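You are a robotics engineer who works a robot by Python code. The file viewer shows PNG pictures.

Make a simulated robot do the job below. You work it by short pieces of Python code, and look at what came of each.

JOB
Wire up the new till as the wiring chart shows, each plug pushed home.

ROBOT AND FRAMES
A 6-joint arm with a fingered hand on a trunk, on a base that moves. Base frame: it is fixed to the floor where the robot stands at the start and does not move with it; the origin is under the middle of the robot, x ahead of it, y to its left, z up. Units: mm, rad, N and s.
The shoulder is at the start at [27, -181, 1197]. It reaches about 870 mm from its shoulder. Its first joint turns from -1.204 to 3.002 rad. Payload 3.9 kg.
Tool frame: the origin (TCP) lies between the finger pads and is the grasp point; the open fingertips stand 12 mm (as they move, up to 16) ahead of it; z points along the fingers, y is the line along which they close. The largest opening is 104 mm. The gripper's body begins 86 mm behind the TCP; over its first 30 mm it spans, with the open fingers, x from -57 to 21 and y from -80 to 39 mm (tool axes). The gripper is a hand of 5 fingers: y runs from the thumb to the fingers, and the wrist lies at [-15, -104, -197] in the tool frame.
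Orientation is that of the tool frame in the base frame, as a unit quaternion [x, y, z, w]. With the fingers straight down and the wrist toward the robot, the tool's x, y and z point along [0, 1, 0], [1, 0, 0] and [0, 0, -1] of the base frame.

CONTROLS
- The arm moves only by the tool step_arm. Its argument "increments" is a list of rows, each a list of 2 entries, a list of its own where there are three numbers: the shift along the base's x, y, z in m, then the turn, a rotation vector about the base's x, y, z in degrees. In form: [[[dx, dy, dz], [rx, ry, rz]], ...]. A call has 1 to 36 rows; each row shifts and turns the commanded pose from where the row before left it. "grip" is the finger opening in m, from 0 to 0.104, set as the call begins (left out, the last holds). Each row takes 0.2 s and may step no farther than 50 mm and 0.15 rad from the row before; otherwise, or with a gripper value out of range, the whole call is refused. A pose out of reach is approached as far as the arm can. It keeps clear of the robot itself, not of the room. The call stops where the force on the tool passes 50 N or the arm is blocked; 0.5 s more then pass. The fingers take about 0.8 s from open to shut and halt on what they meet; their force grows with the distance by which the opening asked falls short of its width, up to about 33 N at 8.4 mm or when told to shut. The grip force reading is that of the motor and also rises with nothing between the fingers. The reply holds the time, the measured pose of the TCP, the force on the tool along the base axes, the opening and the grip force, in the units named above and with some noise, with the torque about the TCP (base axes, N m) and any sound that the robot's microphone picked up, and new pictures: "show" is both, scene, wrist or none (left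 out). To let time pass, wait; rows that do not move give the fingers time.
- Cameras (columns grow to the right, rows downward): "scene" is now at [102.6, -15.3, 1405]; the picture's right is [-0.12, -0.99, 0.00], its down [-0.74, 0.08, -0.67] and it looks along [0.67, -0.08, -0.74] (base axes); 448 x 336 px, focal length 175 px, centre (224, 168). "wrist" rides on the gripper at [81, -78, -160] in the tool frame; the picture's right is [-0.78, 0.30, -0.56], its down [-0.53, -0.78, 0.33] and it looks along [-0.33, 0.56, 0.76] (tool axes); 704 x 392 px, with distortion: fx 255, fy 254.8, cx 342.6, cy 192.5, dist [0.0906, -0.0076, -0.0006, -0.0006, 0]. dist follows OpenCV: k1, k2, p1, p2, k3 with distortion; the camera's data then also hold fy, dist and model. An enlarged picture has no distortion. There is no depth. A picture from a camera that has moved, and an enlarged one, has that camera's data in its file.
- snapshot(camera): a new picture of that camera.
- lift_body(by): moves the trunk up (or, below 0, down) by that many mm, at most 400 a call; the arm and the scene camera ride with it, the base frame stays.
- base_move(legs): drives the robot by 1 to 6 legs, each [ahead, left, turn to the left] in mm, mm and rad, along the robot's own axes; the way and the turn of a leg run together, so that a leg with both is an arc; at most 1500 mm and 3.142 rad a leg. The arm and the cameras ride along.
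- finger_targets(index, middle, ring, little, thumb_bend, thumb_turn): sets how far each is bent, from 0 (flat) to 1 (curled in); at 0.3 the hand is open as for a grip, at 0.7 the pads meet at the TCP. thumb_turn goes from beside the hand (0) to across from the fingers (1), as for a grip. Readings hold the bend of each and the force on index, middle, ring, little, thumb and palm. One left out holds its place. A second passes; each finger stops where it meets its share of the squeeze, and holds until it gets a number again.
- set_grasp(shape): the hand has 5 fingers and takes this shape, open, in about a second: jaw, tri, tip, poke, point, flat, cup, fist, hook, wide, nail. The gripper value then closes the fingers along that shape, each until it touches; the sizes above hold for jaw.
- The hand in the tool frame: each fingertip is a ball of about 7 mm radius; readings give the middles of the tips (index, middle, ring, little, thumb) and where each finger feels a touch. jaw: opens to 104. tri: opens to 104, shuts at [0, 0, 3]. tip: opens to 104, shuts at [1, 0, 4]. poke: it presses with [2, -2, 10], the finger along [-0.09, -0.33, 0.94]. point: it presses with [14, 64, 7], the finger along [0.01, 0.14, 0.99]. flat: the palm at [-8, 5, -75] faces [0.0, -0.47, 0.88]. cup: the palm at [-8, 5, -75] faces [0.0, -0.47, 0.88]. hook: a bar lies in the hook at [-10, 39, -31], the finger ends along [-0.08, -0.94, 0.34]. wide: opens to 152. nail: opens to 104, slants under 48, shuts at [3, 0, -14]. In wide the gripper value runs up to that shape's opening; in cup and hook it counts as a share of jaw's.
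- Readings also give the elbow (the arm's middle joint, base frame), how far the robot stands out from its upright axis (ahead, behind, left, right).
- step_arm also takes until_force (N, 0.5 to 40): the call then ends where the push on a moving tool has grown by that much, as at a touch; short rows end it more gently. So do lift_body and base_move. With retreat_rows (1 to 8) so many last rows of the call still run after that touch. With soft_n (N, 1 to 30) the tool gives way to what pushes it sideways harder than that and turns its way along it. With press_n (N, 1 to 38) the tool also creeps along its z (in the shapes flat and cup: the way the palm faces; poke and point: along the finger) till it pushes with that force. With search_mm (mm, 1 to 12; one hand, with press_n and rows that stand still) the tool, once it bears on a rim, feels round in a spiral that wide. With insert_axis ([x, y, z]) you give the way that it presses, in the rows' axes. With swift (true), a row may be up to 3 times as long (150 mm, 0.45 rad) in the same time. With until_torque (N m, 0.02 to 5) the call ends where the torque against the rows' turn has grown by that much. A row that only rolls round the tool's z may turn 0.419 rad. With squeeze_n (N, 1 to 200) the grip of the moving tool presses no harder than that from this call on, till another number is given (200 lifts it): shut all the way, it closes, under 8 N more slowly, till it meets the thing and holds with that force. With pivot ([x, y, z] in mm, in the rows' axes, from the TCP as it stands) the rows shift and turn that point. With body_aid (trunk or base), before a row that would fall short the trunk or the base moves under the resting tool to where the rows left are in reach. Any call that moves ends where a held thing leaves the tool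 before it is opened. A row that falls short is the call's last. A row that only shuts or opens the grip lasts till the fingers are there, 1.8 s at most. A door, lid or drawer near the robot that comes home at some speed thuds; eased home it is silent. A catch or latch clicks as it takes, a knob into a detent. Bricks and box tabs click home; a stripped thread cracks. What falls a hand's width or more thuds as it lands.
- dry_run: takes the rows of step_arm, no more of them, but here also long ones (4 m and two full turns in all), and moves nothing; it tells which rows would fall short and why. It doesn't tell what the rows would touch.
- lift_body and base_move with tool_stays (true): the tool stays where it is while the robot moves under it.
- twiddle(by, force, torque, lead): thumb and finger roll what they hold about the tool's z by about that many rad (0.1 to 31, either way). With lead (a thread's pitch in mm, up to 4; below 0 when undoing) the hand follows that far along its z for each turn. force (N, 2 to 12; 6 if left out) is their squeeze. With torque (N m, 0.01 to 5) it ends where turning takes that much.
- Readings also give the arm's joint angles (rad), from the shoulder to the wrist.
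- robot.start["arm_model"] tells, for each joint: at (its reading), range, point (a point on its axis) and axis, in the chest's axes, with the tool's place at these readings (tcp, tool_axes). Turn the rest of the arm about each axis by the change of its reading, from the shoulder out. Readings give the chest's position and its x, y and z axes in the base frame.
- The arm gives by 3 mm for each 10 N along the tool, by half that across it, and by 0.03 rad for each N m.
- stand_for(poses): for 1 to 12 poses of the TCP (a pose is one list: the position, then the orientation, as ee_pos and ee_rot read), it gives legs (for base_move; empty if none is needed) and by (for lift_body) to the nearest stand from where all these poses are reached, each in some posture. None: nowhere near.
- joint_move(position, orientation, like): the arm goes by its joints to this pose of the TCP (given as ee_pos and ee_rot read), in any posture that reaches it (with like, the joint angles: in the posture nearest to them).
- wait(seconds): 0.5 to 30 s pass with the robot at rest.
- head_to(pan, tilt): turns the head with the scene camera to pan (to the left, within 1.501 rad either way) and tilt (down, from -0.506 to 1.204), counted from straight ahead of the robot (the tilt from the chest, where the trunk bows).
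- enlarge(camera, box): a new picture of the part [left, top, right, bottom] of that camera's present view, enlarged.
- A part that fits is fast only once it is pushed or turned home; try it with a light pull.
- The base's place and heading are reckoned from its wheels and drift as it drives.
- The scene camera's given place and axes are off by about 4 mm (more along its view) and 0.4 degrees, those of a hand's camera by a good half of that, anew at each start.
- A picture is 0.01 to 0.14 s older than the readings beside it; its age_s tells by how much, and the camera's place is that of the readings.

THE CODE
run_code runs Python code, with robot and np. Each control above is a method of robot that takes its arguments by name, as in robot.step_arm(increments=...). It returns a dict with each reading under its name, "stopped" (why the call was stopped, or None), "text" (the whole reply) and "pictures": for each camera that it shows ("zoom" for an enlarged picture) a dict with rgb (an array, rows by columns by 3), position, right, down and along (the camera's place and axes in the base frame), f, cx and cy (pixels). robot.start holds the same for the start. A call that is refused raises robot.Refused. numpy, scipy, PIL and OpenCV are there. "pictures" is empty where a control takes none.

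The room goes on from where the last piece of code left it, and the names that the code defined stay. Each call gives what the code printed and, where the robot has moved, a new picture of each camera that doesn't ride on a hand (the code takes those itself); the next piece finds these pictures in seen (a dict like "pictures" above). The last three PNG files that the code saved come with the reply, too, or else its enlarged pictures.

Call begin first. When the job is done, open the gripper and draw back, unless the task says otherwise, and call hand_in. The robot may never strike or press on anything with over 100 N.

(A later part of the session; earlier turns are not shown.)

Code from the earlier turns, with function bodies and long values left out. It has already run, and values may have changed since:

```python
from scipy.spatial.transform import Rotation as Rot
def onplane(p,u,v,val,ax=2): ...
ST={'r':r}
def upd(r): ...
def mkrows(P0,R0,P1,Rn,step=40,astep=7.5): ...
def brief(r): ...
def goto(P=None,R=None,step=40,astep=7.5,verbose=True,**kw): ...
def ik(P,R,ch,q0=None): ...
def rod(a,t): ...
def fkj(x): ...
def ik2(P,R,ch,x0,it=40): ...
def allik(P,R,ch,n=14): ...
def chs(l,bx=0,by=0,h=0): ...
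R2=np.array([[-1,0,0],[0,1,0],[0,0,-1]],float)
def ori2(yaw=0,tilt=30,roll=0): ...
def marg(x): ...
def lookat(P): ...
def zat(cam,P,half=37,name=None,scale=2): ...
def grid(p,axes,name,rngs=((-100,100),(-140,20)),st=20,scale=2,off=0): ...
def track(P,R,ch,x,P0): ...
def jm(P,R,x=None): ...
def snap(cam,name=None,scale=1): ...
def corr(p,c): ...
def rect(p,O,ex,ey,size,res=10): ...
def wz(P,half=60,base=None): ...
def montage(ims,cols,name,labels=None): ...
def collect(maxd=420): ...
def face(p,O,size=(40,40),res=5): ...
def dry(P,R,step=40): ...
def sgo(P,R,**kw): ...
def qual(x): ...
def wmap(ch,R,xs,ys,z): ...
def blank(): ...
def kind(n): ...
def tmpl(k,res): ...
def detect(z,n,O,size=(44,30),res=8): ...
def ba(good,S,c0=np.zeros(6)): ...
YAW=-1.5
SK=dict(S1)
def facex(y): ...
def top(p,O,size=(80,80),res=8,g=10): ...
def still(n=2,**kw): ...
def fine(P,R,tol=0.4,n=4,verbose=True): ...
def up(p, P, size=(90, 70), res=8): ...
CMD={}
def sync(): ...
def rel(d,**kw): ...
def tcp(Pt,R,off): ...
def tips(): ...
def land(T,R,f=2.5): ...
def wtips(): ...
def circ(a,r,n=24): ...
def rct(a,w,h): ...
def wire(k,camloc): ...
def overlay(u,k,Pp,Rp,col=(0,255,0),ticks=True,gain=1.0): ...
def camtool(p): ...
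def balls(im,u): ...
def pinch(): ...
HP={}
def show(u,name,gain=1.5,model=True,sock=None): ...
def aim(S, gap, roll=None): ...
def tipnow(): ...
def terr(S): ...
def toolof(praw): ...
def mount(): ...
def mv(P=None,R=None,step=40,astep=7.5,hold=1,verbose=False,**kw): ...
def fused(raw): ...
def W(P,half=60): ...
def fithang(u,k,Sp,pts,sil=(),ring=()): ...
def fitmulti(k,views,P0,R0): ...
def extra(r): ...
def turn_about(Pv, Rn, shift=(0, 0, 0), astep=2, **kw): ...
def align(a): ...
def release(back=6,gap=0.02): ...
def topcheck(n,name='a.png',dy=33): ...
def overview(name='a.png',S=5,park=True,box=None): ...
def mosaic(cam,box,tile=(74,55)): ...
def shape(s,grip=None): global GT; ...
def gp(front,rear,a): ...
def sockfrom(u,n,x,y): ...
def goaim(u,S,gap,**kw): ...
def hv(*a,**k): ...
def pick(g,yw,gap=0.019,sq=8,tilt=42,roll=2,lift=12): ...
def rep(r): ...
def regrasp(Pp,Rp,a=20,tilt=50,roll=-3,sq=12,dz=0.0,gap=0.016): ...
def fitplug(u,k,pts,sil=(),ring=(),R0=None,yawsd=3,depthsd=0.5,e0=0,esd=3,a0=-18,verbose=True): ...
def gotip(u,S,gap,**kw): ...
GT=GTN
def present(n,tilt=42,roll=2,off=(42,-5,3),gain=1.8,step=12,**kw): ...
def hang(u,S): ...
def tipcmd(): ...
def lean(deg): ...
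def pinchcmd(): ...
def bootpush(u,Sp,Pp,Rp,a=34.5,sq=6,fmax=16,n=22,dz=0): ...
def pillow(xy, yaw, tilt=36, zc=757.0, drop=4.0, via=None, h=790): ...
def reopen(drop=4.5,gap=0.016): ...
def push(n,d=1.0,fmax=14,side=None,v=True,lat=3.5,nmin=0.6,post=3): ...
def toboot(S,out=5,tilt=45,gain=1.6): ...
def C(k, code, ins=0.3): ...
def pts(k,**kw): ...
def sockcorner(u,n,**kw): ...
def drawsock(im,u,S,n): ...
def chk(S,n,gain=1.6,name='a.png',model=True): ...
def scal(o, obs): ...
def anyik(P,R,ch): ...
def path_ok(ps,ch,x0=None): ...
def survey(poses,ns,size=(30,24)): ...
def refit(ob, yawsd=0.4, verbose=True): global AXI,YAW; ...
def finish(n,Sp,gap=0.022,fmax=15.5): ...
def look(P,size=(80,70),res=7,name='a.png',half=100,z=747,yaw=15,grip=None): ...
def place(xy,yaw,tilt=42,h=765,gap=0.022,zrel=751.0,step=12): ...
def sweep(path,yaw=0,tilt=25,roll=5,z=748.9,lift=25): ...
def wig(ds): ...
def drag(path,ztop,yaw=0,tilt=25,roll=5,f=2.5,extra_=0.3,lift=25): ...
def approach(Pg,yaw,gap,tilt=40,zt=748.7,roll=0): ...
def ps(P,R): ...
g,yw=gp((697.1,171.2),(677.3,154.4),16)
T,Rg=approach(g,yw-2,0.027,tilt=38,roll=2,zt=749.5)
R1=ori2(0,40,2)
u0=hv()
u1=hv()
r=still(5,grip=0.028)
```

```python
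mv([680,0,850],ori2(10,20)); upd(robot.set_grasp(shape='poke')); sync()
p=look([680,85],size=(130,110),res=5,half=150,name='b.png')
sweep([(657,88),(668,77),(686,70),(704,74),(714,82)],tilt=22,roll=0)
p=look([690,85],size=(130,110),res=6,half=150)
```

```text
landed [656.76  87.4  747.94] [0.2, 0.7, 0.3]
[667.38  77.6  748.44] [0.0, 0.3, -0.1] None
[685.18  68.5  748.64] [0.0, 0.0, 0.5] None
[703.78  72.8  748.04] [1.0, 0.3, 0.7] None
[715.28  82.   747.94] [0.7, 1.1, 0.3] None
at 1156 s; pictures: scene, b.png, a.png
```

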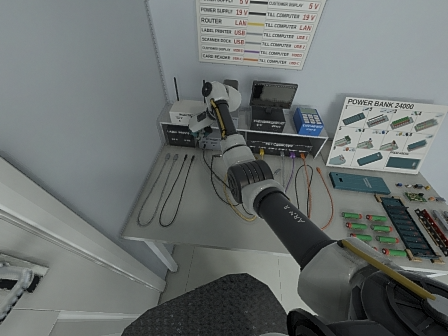

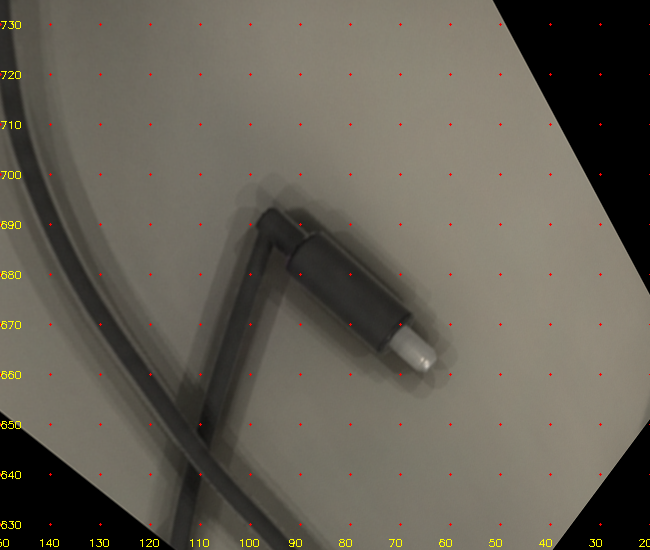

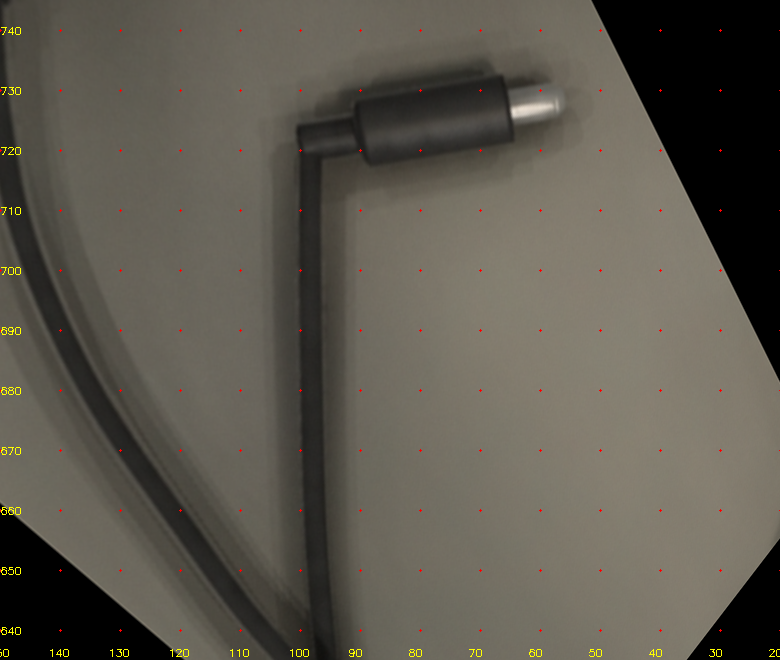

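```python
sweep([(737,97),(715,97),(695,96),(675,93)],tilt=30,roll=0)
p=look([685,85],size=(130,110),res=6,half=150)
```

```text
landed [737.84  97.51 747.73] [-0.2, -0.2, 2.8]
[714.7   97.4  747.41] [0.4, 1.1, 3.0] None
[694.2   96.8  748.21] [1.0, 1.3, 4.2] None
[674.6   93.8  746.91] [0.0, -0.1, 3.7] None
at 1169 s; pictures: scene, a.png
```

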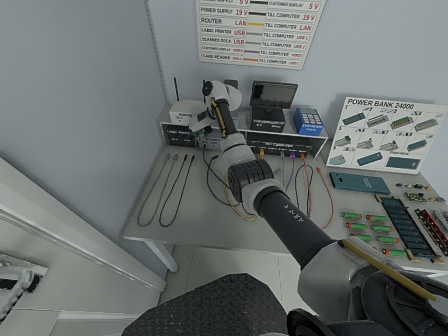

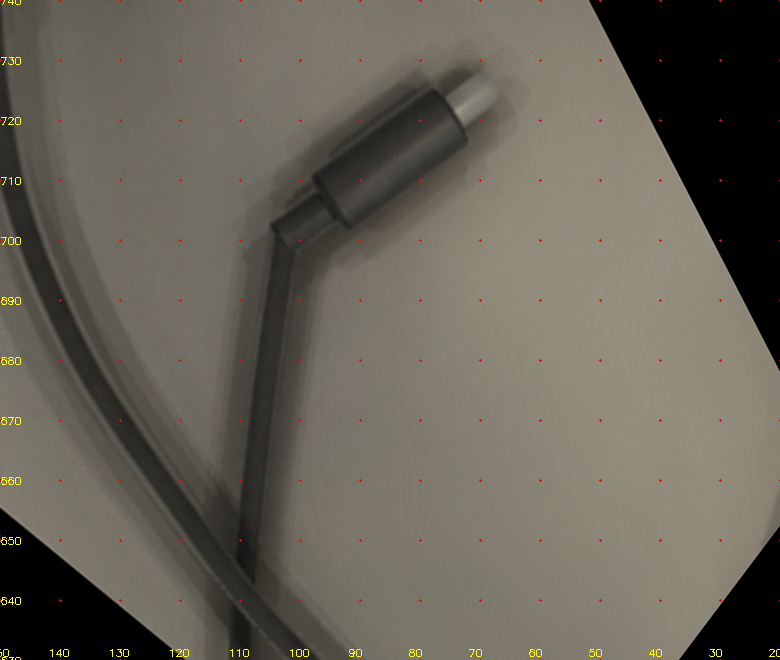

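```python
shape('tip',0.018); sync()
g,yw=gp((720.7,74.8),(705.5,95.5),15); print(g,yw)
for yw_,tl in ((-54,20),(-54,10),(-54,0),(-45,20),(-45,10),(-40,15),(-35,15),(-54,-10)):
    R=ori2(yw_,tl,2); T=tcp([g[0],g[1],748],R,GT)
    rows=mkrows(CMD['P'],CMD['R'],T+[0,0,40],R,40,7.5)+mkrows(T+[0,0,40],R,T+[0,0,-8],R,12,4)
    print(yw_,tl,robot.dry_run(increments=rows)['text'][:220].split('\n')[0])
```

```text
[711.82  86.89] -53.71017999001127
-54 20 every row is in reach
-54 10 every row is in reach
-54 0 every row is in reach
-45 20 every row is in reach
-45 10 every row is in reach
-40 15 every row is in reach
-35 15 every row is in reach
-54 -10 every row is in reach
at 1176 s; pictures: scene
```

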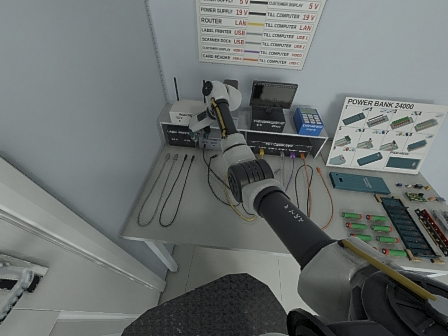

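```python
T,Rg=approach(g,yw,0.018,tilt=20,roll=2,zt=749.5); land(T,Rg)
r=still(4,press_n=2.5,insert_axis=[0,0,-1]); rep(r); print(wtips()); u0=hv()
r=still(9,grip=0.0,squeeze_n=4,press_n=2.5,insert_axis=[0,0,-1]); rep(r); print(wtips()); u1=hv()
r=still(8,press_n=16,insert_axis=[0,0,-1]); rep(r); print(wtips()); u2=hv()
montage([show(x,None,model=False,gain=1.8) for x in (u0,u1,u2)],2,'a.png')
```

```text
landed [ 2.04 -0.88  3.97] tips [726.86  94.32 753.58] [701.63  76.29 753.41]
pos [712.6, 88.6, 752.5] F [0.02, -0.06, 1.05] gap 16.8 ff [0.1, 0.0, 0.0, 0.0, 1.8] mid [713.16  86.81 749.4 ] touch: [-, -, -, -, [2.6, -21.4, 11.7]] 
(array([725.76,  96.01, 749.46]), array([700.55,  77.61, 749.34]))
pos [712.7, 88.2, 752.4] F [0.35, 0.2, 2.57] gap 2.8 ff [5.2, 0.0, 0.1, 0.0, 4.2] mid [711.78  85.86 748.67] touch: [[1.9, 3.4, 6.6], -, -, -, [0.4, -6.8, 5.7]] 
(array([719.54,  92.66, 747.92]), array([704.02,  79.06, 749.41]))
pos [712.6, 87.4, 752.5] F [-2.36, -0.73, 13.91] gap 4.7 ff [7.1, 0.0, 0.0, 0.1, 14.7] mid [711.44  85.47 749.22] touch: [[2.8, 6.3, 8.1], -, -, -, [1.2, -13.2, 10.4]] 
(array([718.95,  92.68, 749.01]), array([703.93,  78.27, 749.43]))
at 1190 s; pictures: scene, a.png
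```

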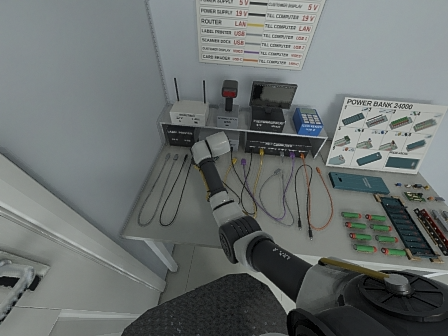

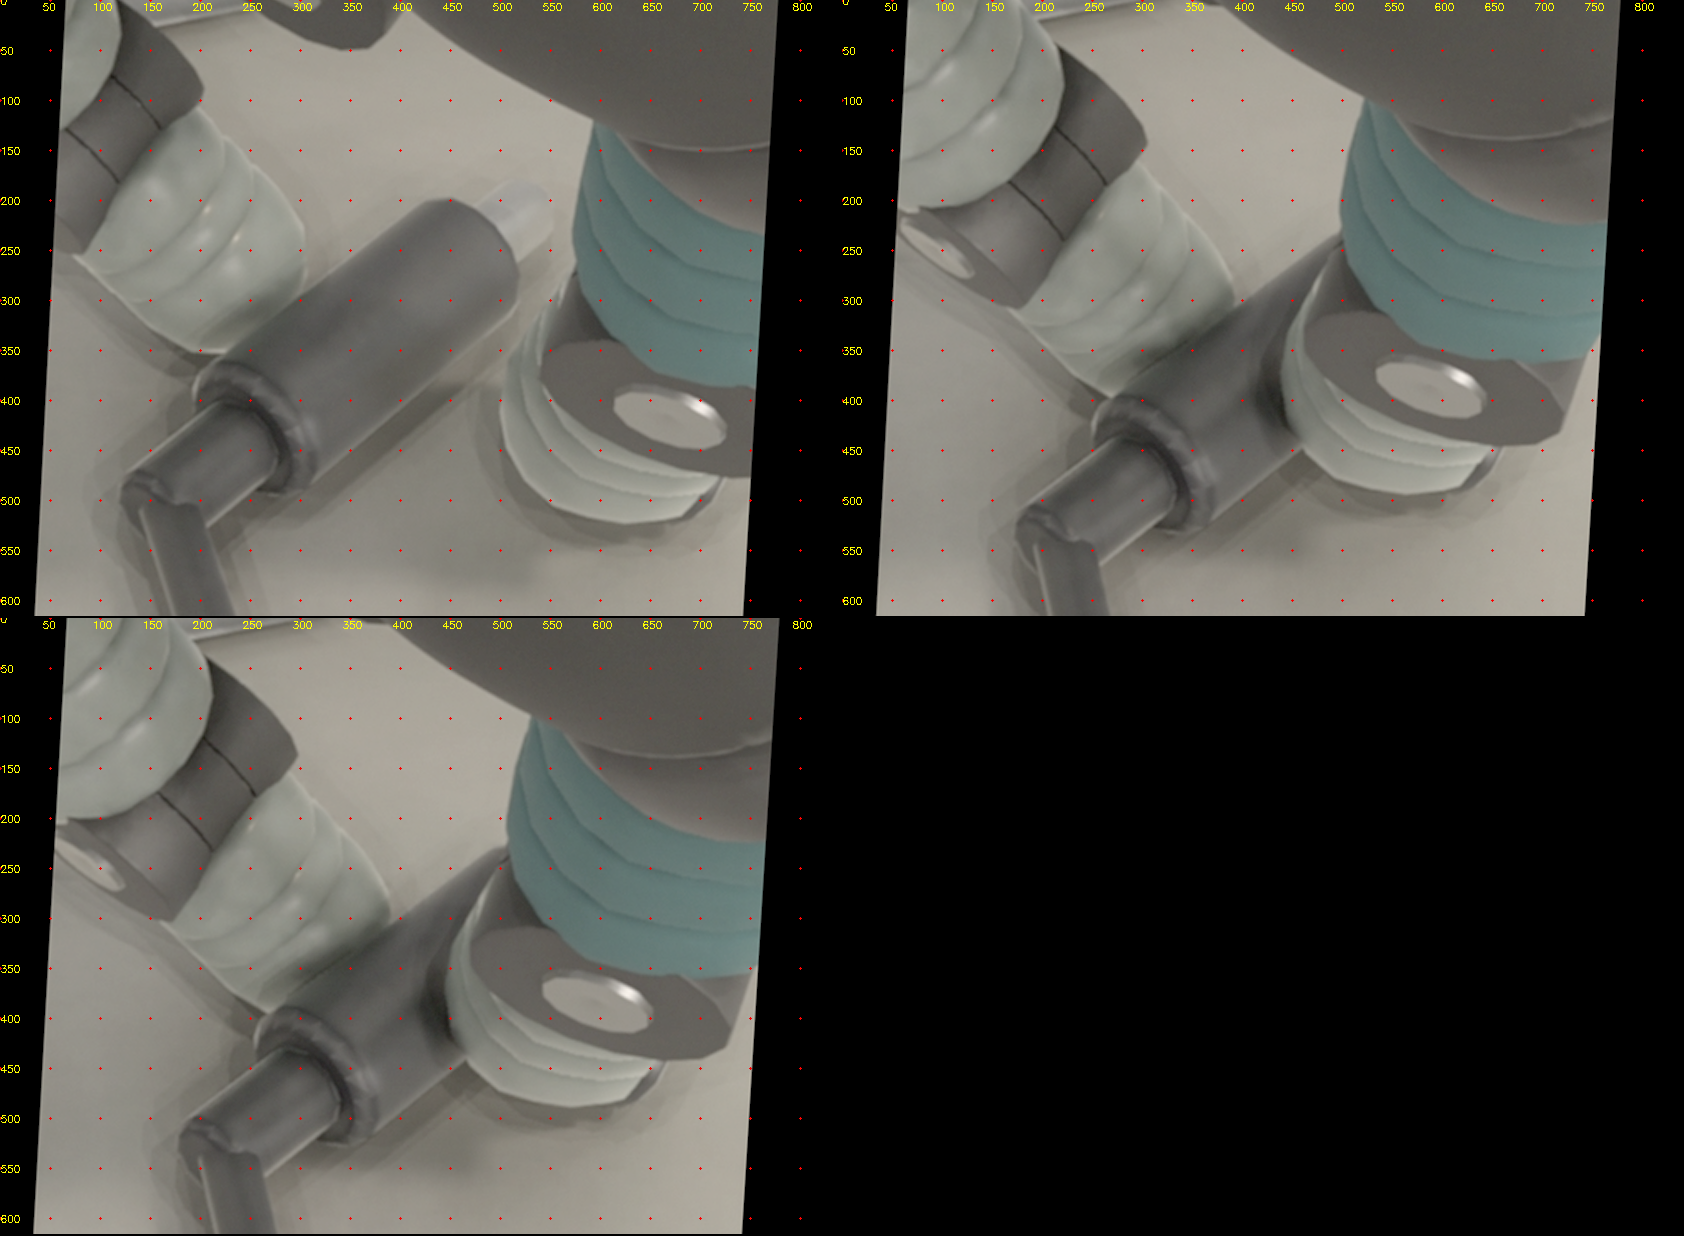

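```python
r=still(5,press_n=1.5,insert_axis=[0,0,-1],squeeze_n=6); rep(r); sync()
r=rel([0,0,3],step=1.5); rep(r)
G=pinchcmd(); R1=ori2(-5,25,2)
r=mv(tcp([692,60,G[2]+1],R1,GT),R1,step=4,astep=3); rep(r); u0=hv('a.png',gain=1.8)
```

```text
pos [711.3, 88.1, 754.2] F [-0.43, -0.44, 4.75] gap 2.9 ff [3.2, 0.0, 0.1, 0.1, 3.9] mid [710.06  86.88 749.93] touch: [[2.3, 3.8, 6.3], -, -, -, [0.7, -7.1, 6.1]] 
pos [712.5, 88.1, 756.2] F [0.4, -0.2, 0.2] gap 2.8 ff [2.7, 0.1, 0.1, 0.1, 2.7] mid [711.22  86.87 751.55] touch: [[2.1, 2.7, 6.0], -, -, -, [0.2, -5.9, 5.5]] 
pos [697.4, 68.2, 760.2] F [0.3, -0.9, 1.0] T [0.0, 0.02, 0.0] gap 3.7 ff [0.0, 0.0, 0.0, 0.0, 0.1, 0.1] STOPPED: stopped in row 13: the held thing left the tool; the commanded pose is now the measured one | joints allow a turn about the tool's z of: [2.967, -1.571] ; stopped in row 13: the held thing left the tool; the commanded pose is now the measured one
pos [697.4, 68.2, 760.2] F [0.3, -0.9, 1.0] gap 3.7 ff [0.0, 0.0, 0.0, 0.0, 0.1] mid [697.31  66.6  757.55]  ['stopped in row 13: the held thing left the tool; the commanded pose is now the measured one']
at 1196 s; pictures: scene, a.png
```

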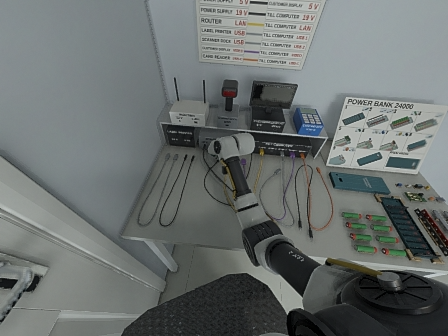

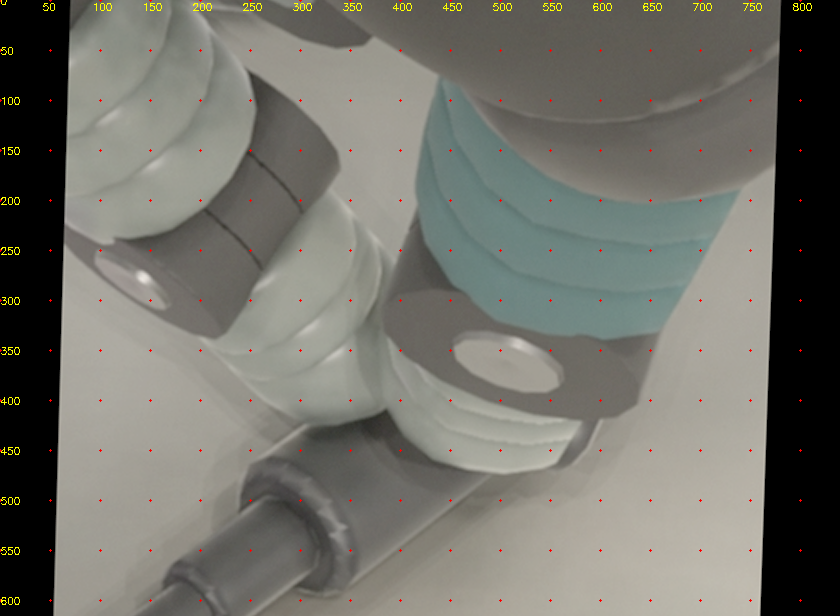

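```python
sync(); rel([0,0,25],step=10)
p=look([685,75],size=(130,110),res=6,half=150,name='b.png')
p=look([690,205],size=(150,100),res=6,half=150)
```

```text
at 1204 s; pictures: scene, b.png, a.png
```

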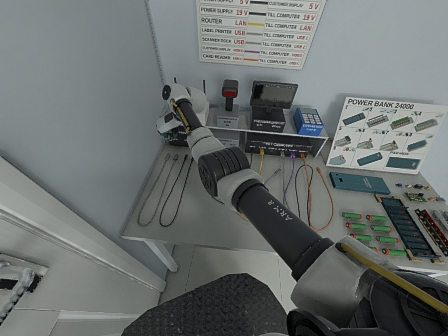

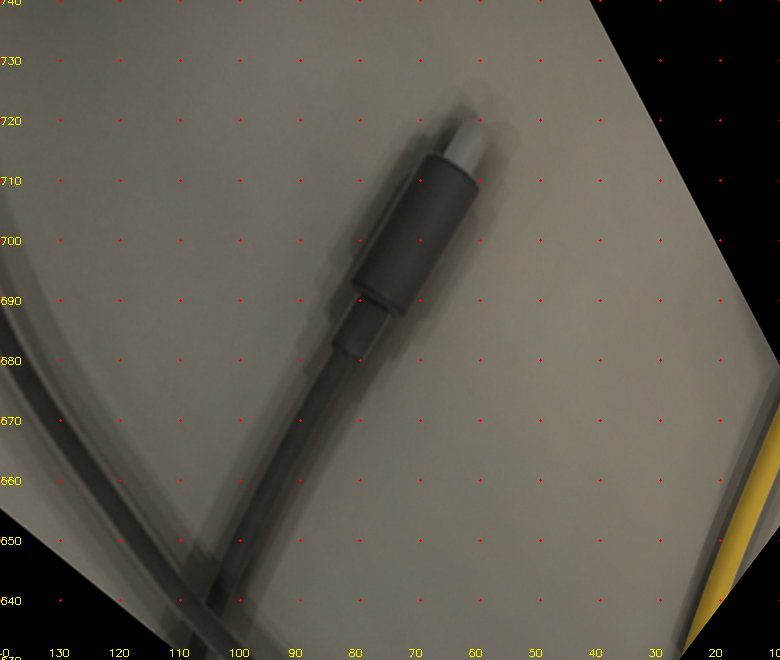

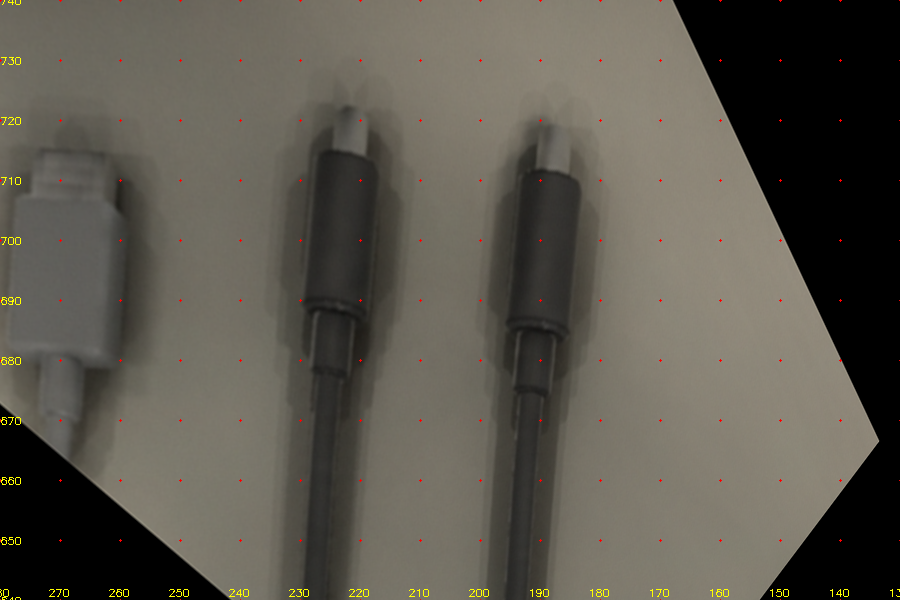

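```python
shape('nail',0.018); sync()
g,yw=gp((710.5,188.2),(684.8,190.5),18.5); print(g,yw)
T,Rg=approach(g+[0,-1.5],yw+2,0.018,tilt=45,roll=2,zt=749.5); land(T,Rg)
r=still(4,press_n=3,insert_axis=[0,0,-1]); rep(r); print(wtips()); u=hv('a.png',gain=1.8,size=(80,50),res=11)
```

```text
[692.07 189.85] -5.1140138313951535
landed [ 0.8  -1.76  3.99] tips [694.84 203.29 753.09] [691.82 170.97 753.54]
pos [704.1, 189.0, 744.2] F [-0.28, -0.75, 2.36] gap 18.6 ff [3.8, 0.0, 0.0, 0.0, 0.1] mid [692.04 188.55 752.31] touch: [[4.1, 33.9, -16.1], -, -, -, -] 
(array([693.45, 204.36, 752.32]), array([690.63, 172.74, 752.31]))
at 1216 s; pictures: scene, a.png
```

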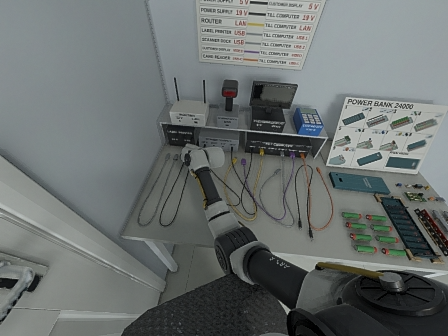

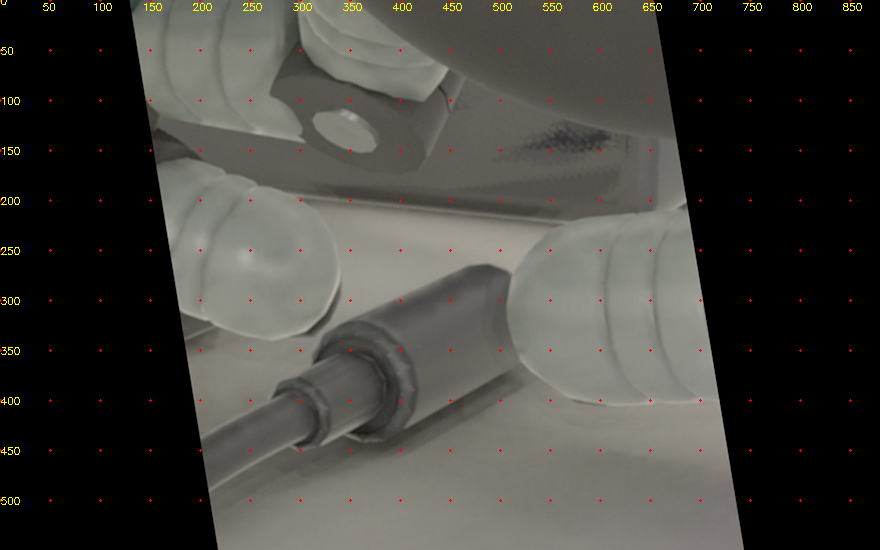

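```python
sync(); rel([0,0,1],step=1); rel([0,-8,0],step=2); r=mv(CMD['P']+[0,0,-8],step=1.5,until_force=2.5)
r=still(4,press_n=3,insert_axis=[0,0,-1]); rep(r); print(wtips()); u=hv('a.png',gain=1.8,size=(80,50),res=11)
```

```text
pos [703.6, 179.7, 739.5] F [0.09, -0.69, 3.26] gap 18.6 ff [0.0, 0.1, 0.0, 0.0, 2.8] mid [691.68 180.18 747.45] touch: [-, -, -, -, [8.2, -12.0, -7.0]] 
(array([693.27, 196.83, 747.22]), array([690.08, 163.52, 747.67]))
at 1222 s; pictures: scene, a.png
```

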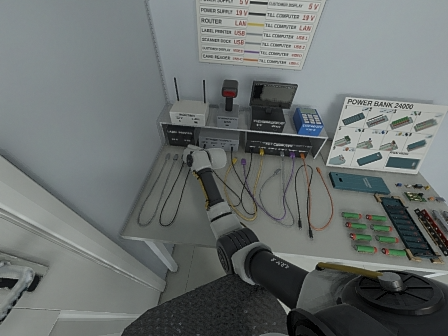

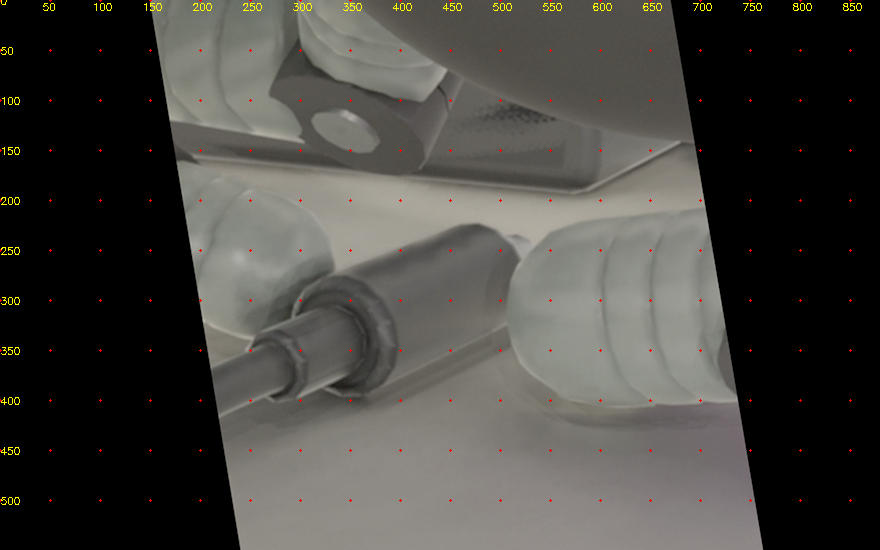

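```python
r=still(7,grip=0.0,squeeze_n=8,press_n=3,insert_axis=[0,0,-1]); rep(r); print(wtips()); u0=hv()
sync(); r=rel([0,0,10],step=4); rep(r); u1=hv()
montage([show(x,None,model=False,gain=1.8) for x in (u0,u1)],2,'a.png')
```

```text
pos [704.2, 182.1, 741.4] F [-0.06, 0.72, 2.74] gap 5.8 ff [8.5, 0.0, 0.0, 0.1, 8.7] mid [691.82 181.09 748.93] touch: [[0.8, 4.5, -9.6], -, -, -, [0.2, -6.9, -9.3]] 
(array([692.42, 191.91, 748.  ]), array([691.22, 170.27, 749.86]))
pos [704.7, 180.5, 748.7] F [0.6, -0.3, -0.8] gap 5.4 ff [3.5, 0.0, 0.0, 0.0, 3.4] mid [692.32 179.49 756.23] touch: [[2.5, 2.8, -10.7], -, -, -, [3.7, -7.3, -12.2]]
at 1226 s; pictures: scene, a.png
```

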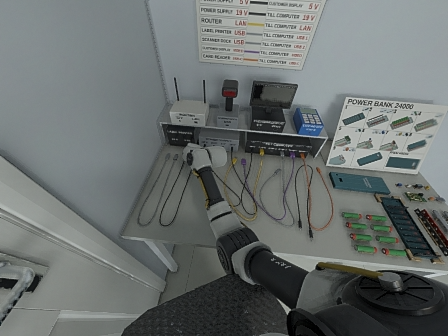

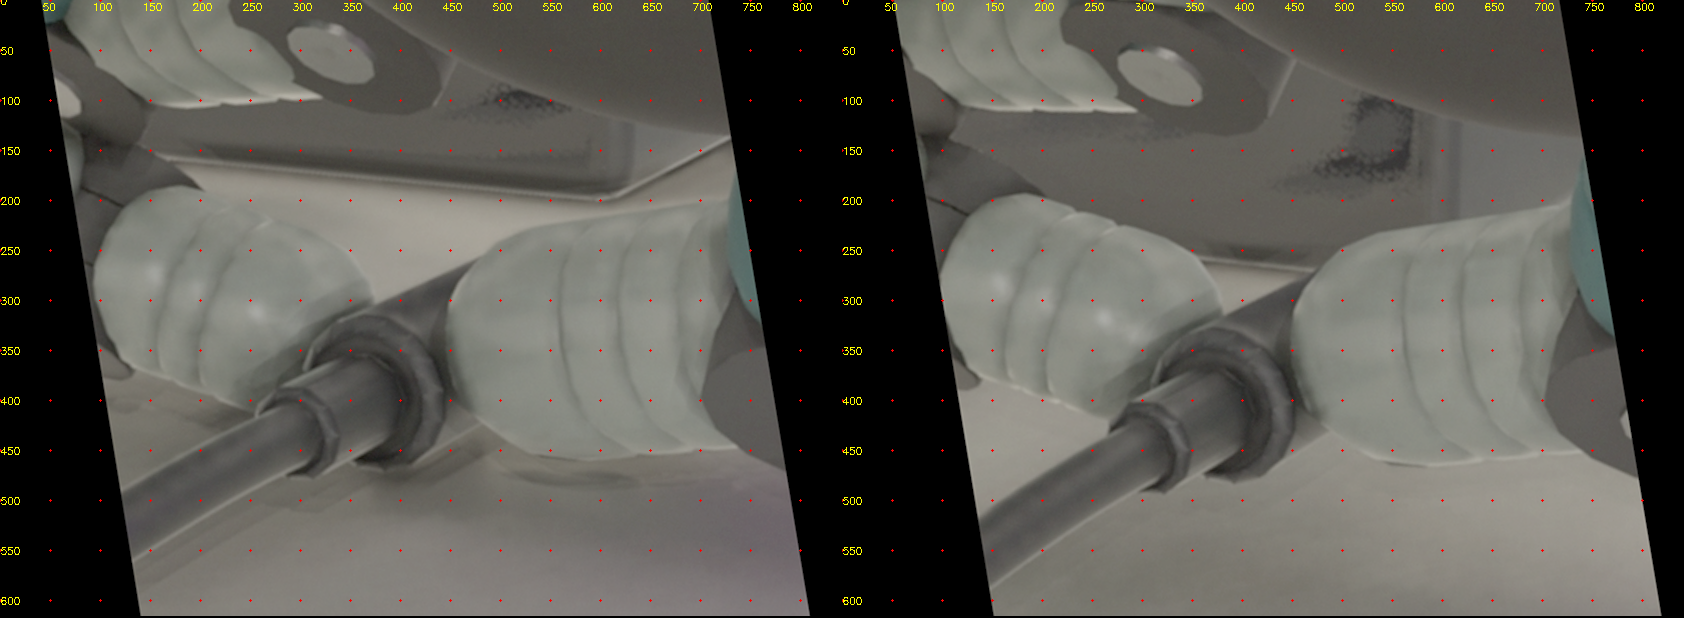

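```python
R1=ori2(YAW,45,2)
r=mv(tcp([695,175,786],R1,GT),R1,step=8); rep(r)
r=mv(tcp([712,97,786],R1,GT),R1,step=12); rep(r)
u=present('S24',tilt=45,off=(42,-4,2),step=8)
```

```text
pos [706.9, 175.1, 777.5] F [-0.1, -0.5, -0.3] gap 5.3 ff [3.2, 0.0, 0.1, 0.0, 3.2] mid [694.62 172.87 784.77] touch: [[3.5, 2.7, -10.8], -, -, -, [4.2, -6.6, -12.4]] 
pos [724.2, 98.1, 777.8] F [-0.6, 0.3, 0.2] gap 5.3 ff [3.2, 0.1, 0.0, 0.1, 3.3] mid [711.92  95.87 785.07] touch: [[4.7, 2.7, -10.2], -, -, -, [2.8, -7.1, -11.6]] 
pos [738.3, 95.9, 761.6] F [0.3, 0.4, -0.2] gap 5.3 ff [3.2, 0.1, 0.0, 0.0, 3.2] mid [726.02  93.65 768.87] touch: [[3.7, 2.9, -10.2], -, -, -, [3.7, -6.7, -12.0]]
at 1230 s; pictures: scene, a.png
```

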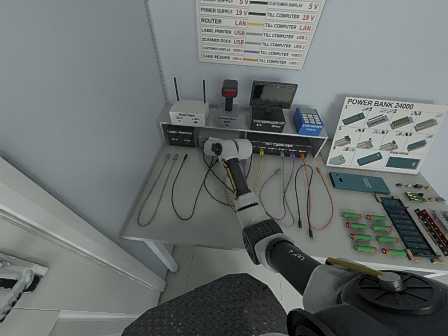

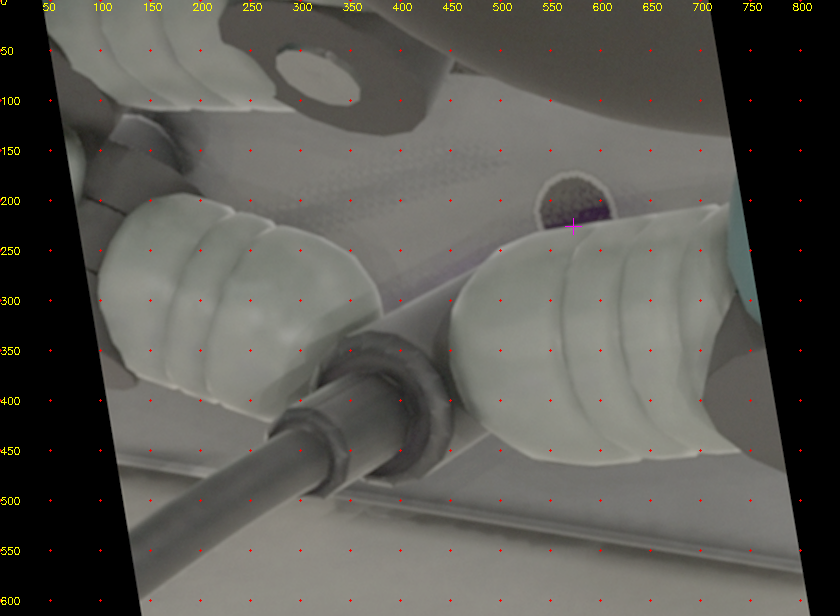

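```python
Pp,Rp=fitplug(u,'dc',[(-36,0,0,308,451),(-26,0,0,383,408)],sil=[(400,307),(480,268),(440,470),(487,438)],e0=3,a0=-19)
S=sockfrom(u,'S24',575,216); print(S-SK['S24'])
im0=drawsock(show(u,None,gain=1.8),u,S,'S24')
r=goaim(u,S,2.5); rep(r); u=hv(); im1=drawsock(show(u,None,gain=1.8),u,S,'S24'); montage([im0,im1],2,'a.png')
P,R=u['tool']; print('tip',P+R@(HP['P']+HP['R']@[9,0,0])-S, Rot.from_matrix(CMD['R']@R2.T).as_euler('ZXY',degrees=True))
```

```text
plug front [747.87  92.66 766.78] ypr [-2.99  2.02  2.26] pinch in plug [-21.08   0.42   3.8 ] res [ 0.5  0.4 -0.1  0.3  1.3  0.1  1.3  1. ]
[ 0.  -0.1  0.9]
pos [748.7, 102.2, 764.8] F [-0.3, -0.9, 0.3] gap 5.3 ff [3.2, 0.0, 0.0, 0.0, 3.2] mid [736.75  99.61 772.49] touch: [[4.0, 3.1, -11.3], -, -, -, [3.1, -7.1, -11.9]] 
tip [-2.44  0.47  0.38] [  0.04   2.07 -43.09]
at 1231 s; pictures: scene, a.png
```

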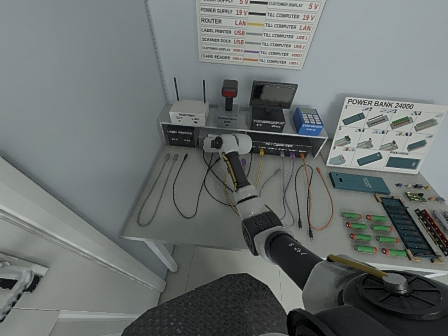

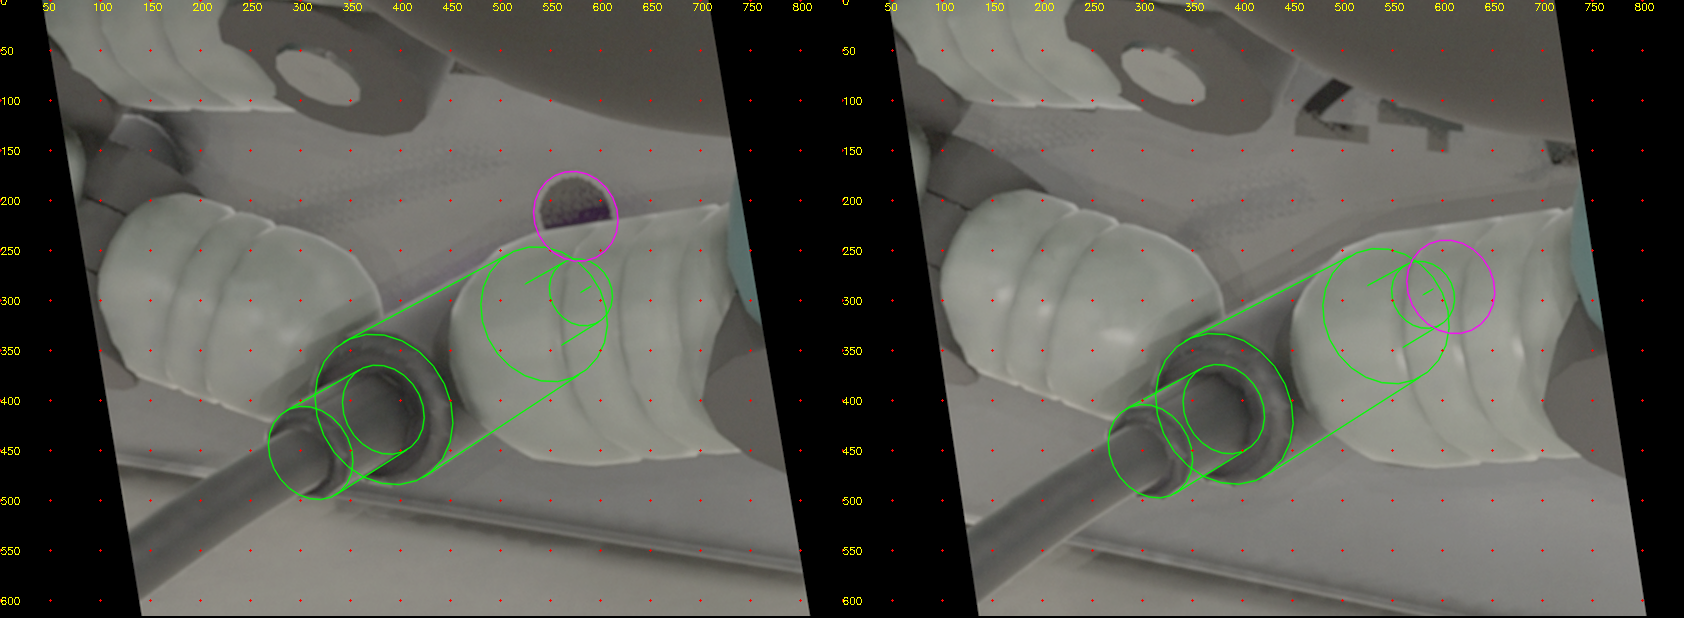

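```python
sn=push(8,d=1.0,fmax=4.0); rep(ST['r']); u=chk(S,'S24',gain=1.8)
P,R=u['tool']; print('tip',P+R@(HP['P']+HP['R']@[9,0,0])-S)
```

```text
1: x750 F(0.1 -0.1 -0.1) N3/3 | 2: x752 F(0.5 -0.1 -0.2) N3/3 | 3: x753 F(-0.1 0.3 -0.5) N3/3 | 4: x753 F(-0.5 0.2 -0.4) N0/0 ['stopped in row 4: the held thing left the tool; the commanded pose is now the measured one']
pos [753.3, 101.0, 765.0] F [-0.46, 0.2, -0.43] gap 0.0 ff [0.0, 0.0, 0.0, 0.0, 0.0] mid [741.88  99.45 772.81]  ['stopped in row 4: the held thing left the tool; the commanded pose is now the measured one']
tip [ 2.39 -0.77 -0.45]
at 1236 s; pictures: scene, a.png
```

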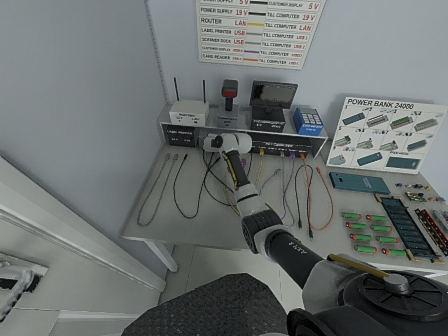

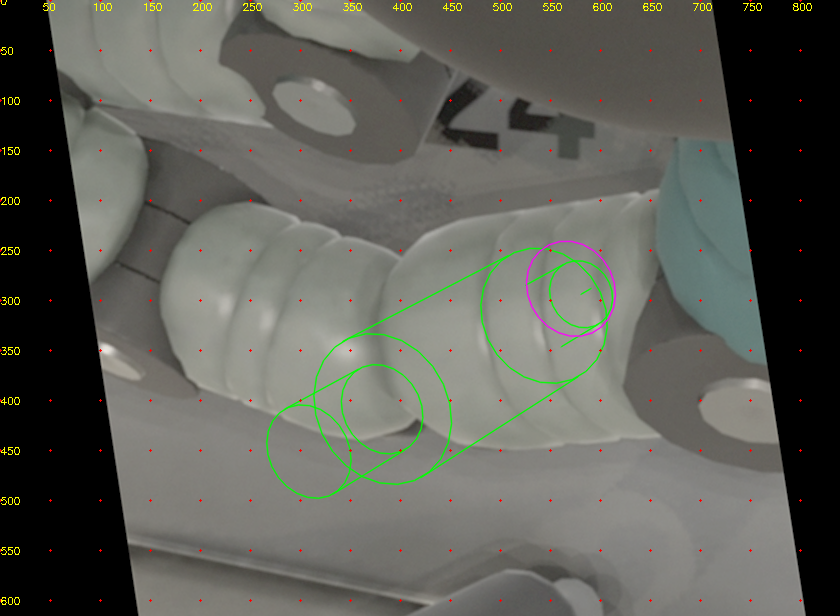

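```python
sync(); still(4,grip=0.018); rel([-25,0,25],step=10)
p=look([700,95],size=(150,120),res=6,half=160)
```

```text
at 1241 s; pictures: scene, a.png
```

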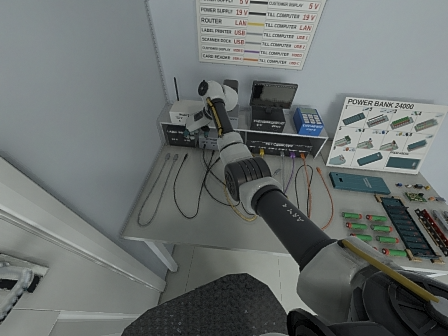

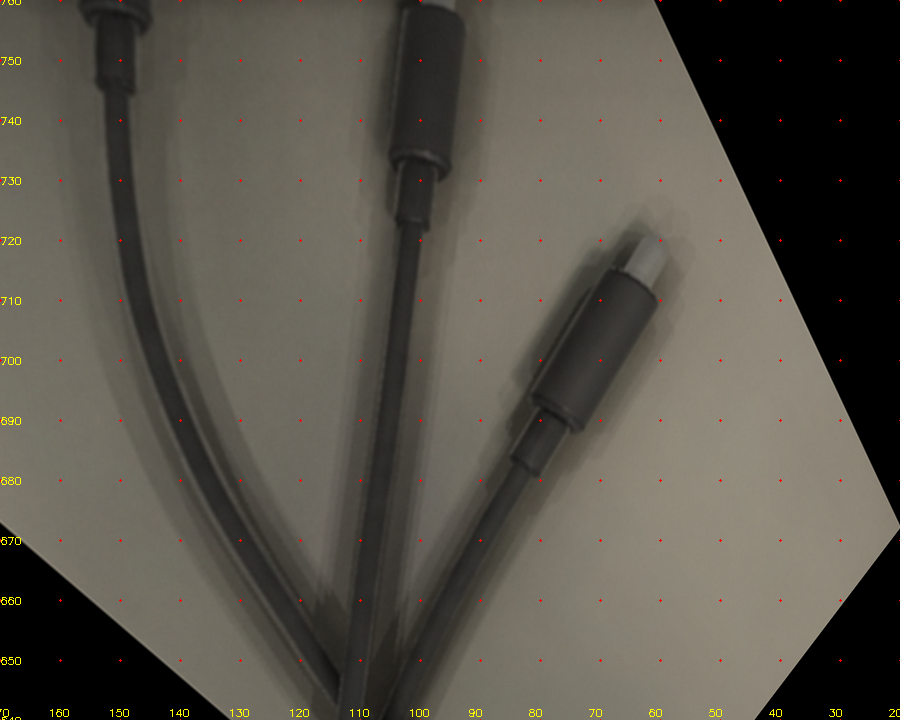

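```python
g,yw=gp((758.3,98.2),(732.5,100.2),19.5); print(g,yw)
T,Rg=approach(g,yw,0.017,tilt=46,roll=2,zt=749.5); land(T,Rg)
r=still(4,press_n=3,insert_axis=[0,0,-1]); rep(r); print(wtips()); u=hv('a.png',gain=1.8,size=(80,50),res=11)
```

```text
[738.86  99.71] -4.432668468689869
landed [-0.83 -1.81  6.37] tips [740.1  115.29 756.63] [737.15  82.91 756.55]
pos [749.1, 98.9, 746.8] F [-1.85, -1.88, 1.62] gap 17.4 ff [3.3, 0.0, 0.0, 0.1, 0.1] mid [737.12  99.73 755.39] touch: [[0.7, 43.9, -24.8], -, -, -, -] 
(array([738.54, 115.93, 755.48]), array([735.7 ,  83.54, 755.3 ]))
at 1248 s; pictures: scene, a.png
```

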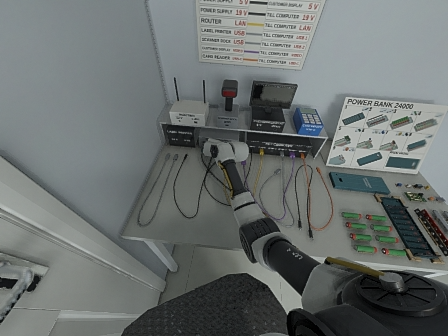

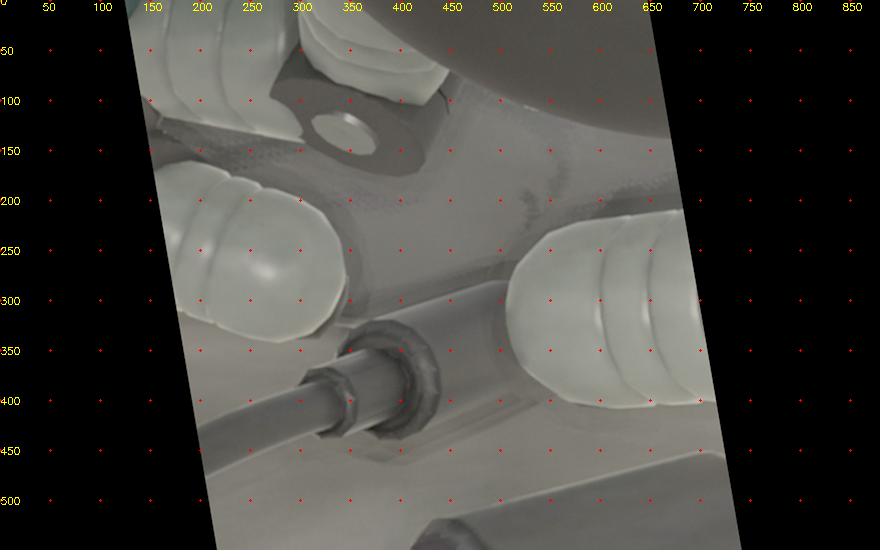

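```python
sync(); rel([0,0,1],step=1); rel([0,-6,0],step=2); r=mv(CMD['P']+[0,0,-11],step=1.5,until_force=2.5)
r=still(4,press_n=3,insert_axis=[0,0,-1]); rep(r); print(wtips()); u=hv('a.png',gain=1.8,size=(80,50),res=11)
```

```text
pos [750.5, 91.7, 741.0] F [0.0, -0.24, 2.09] gap 17.4 ff [0.2, 0.1, 0.0, 0.1, 0.5] mid [738.36  92.74 749.56] touch: [-, -, -, -, [8.1, -11.1, -7.5]] 
(array([739.98, 108.76, 749.66]), array([736.73,  76.71, 749.45]))
at 1254 s; pictures: scene, a.png
```

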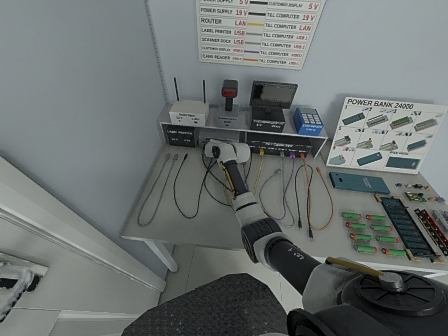

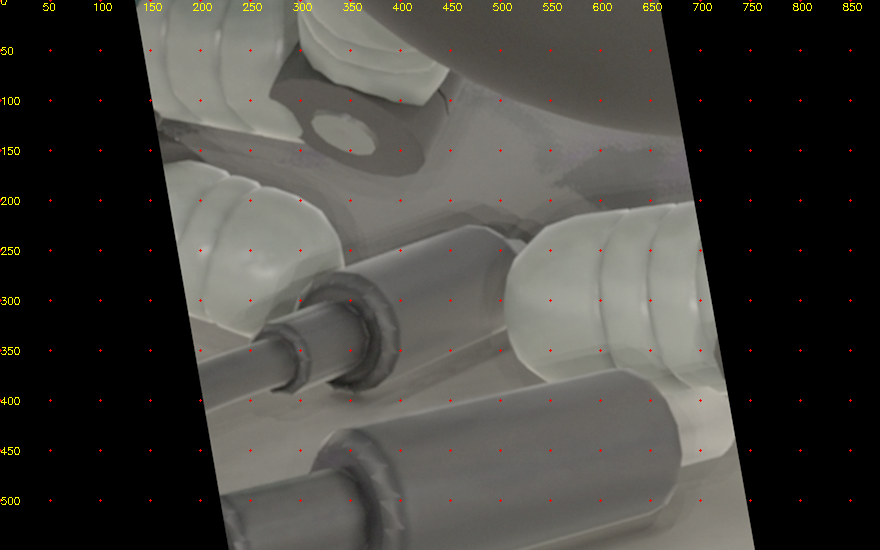

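```python
r=still(7,grip=0.0,squeeze_n=8,press_n=3,insert_axis=[0,0,-1]); rep(r)
sync(); r=rel([-3,0,10],step=4); rep(r)
r=rel([-15,0,25],step=6); rep(r)
Rg=ori2(-2,37,2); print(dry(tcp([716,268,752],Rg,GT),Rg))
r=mv(tcp([716,268,790],Rg,GT),Rg,step=12,astep=3); rep(r)
r=mv(tcp([716,268,763],Rg,GT),Rg,step=6); rep(r); u=hv('a.png',gain=1.8,size=(70,56),res=12)
```

```text
pos [750.1, 92.1, 740.7] F [0.24, 0.82, 3.07] gap 5.4 ff [8.6, 0.0, 0.0, 0.0, 8.0] mid [737.01  90.78 747.9 ] touch: [[1.7, 2.7, -9.1], -, -, -, [0.9, -7.1, -8.6]] 
pos [747.9, 91.3, 749.4] F [0.4, -0.6, -0.4] gap 5.1 ff [3.7, 0.1, 0.0, 0.0, 3.6] mid [734.97  89.41 756.63] touch: [[2.8, 2.8, -10.8], -, -, -, [3.4, -7.1, -11.9]] 
pos [732.4, 91.4, 775.3] F [0.6, 0.7, -0.1] gap 5.1 ff [3.5, 0.1, 0.1, 0.0, 3.4] mid [719.48  89.51 782.55] touch: [[3.0, 2.7, -11.0], -, -, -, [3.1, -7.2, -12.2]] 
every row is in reach
pos [727.9, 268.5, 779.1] F [0.1, -0.4, 0.7] gap 4.7 ff [3.0, 0.0, 0.1, 0.0, 3.0] mid [716.54 265.89 787.91] touch: [[4.3, 2.8, -11.4], -, -, -, [2.4, -6.5, -12.4]] 
pos [729.9, 269.8, 751.7] F [-0.1, -0.4, -0.3] gap 4.6 ff [3.3, 0.0, 0.0, 0.0, 3.3] mid [718.59 267.08 760.54] touch: [[4.3, 2.2, -10.3], -, -, -, [4.0, -7.0, -12.0]]
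at 1264 s; pictures: scene, a.png
```

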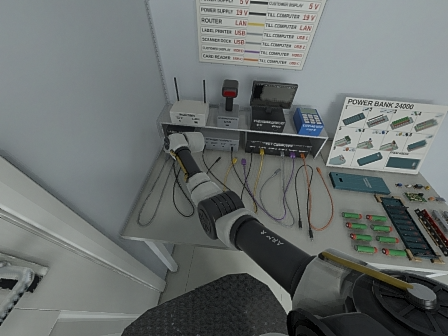

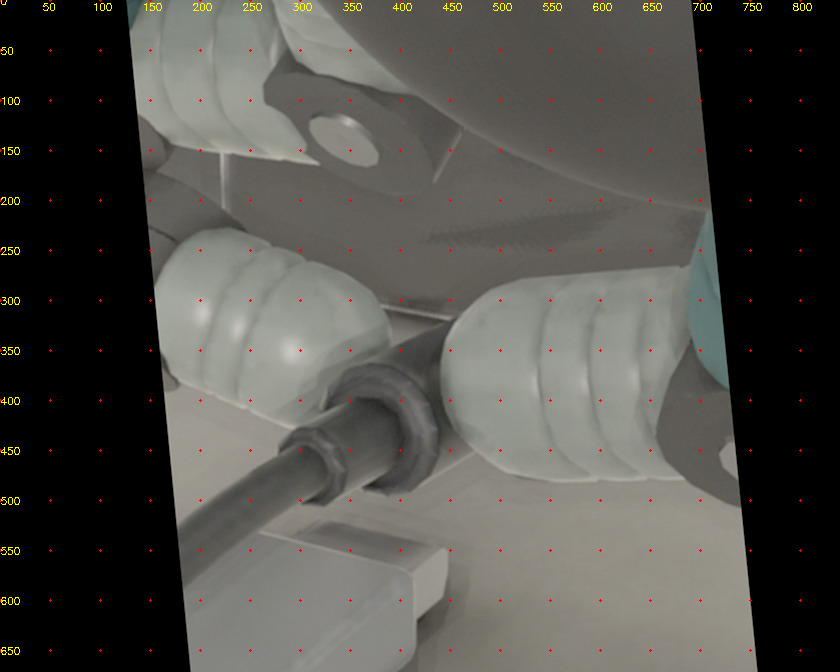

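```python
print(onplane(u,262,532,750.3,2),onplane(u,415,568,750.3,2))
Pp,Rp=fitplug(u,'dc',[(-36,0,0,312,465),(-26,0,0,381,428)],sil=[(400,346),(445,322),(440,475),(470,455)],e0=3,a0=-21)
print('rear',Pp-Rp[:,0]*26,'boot end',Pp-Rp[:,0]*36)
```

```text
[704.48 273.98 750.3 ] [704.18 260.29 750.3 ]
plug front [738.28 265.61 755.31] ypr [-3.92 -4.41  2.09] pinch in plug [-20.76   0.15   4.26] res [ 0.5  0.3 -0.1  0.5 -0.3  0.5  0.8  0.1]
rear [712.42 267.38 757.31] boot end [702.48 268.06 758.08]
at 1264 s; pictures: none, as the robot has not moved
```

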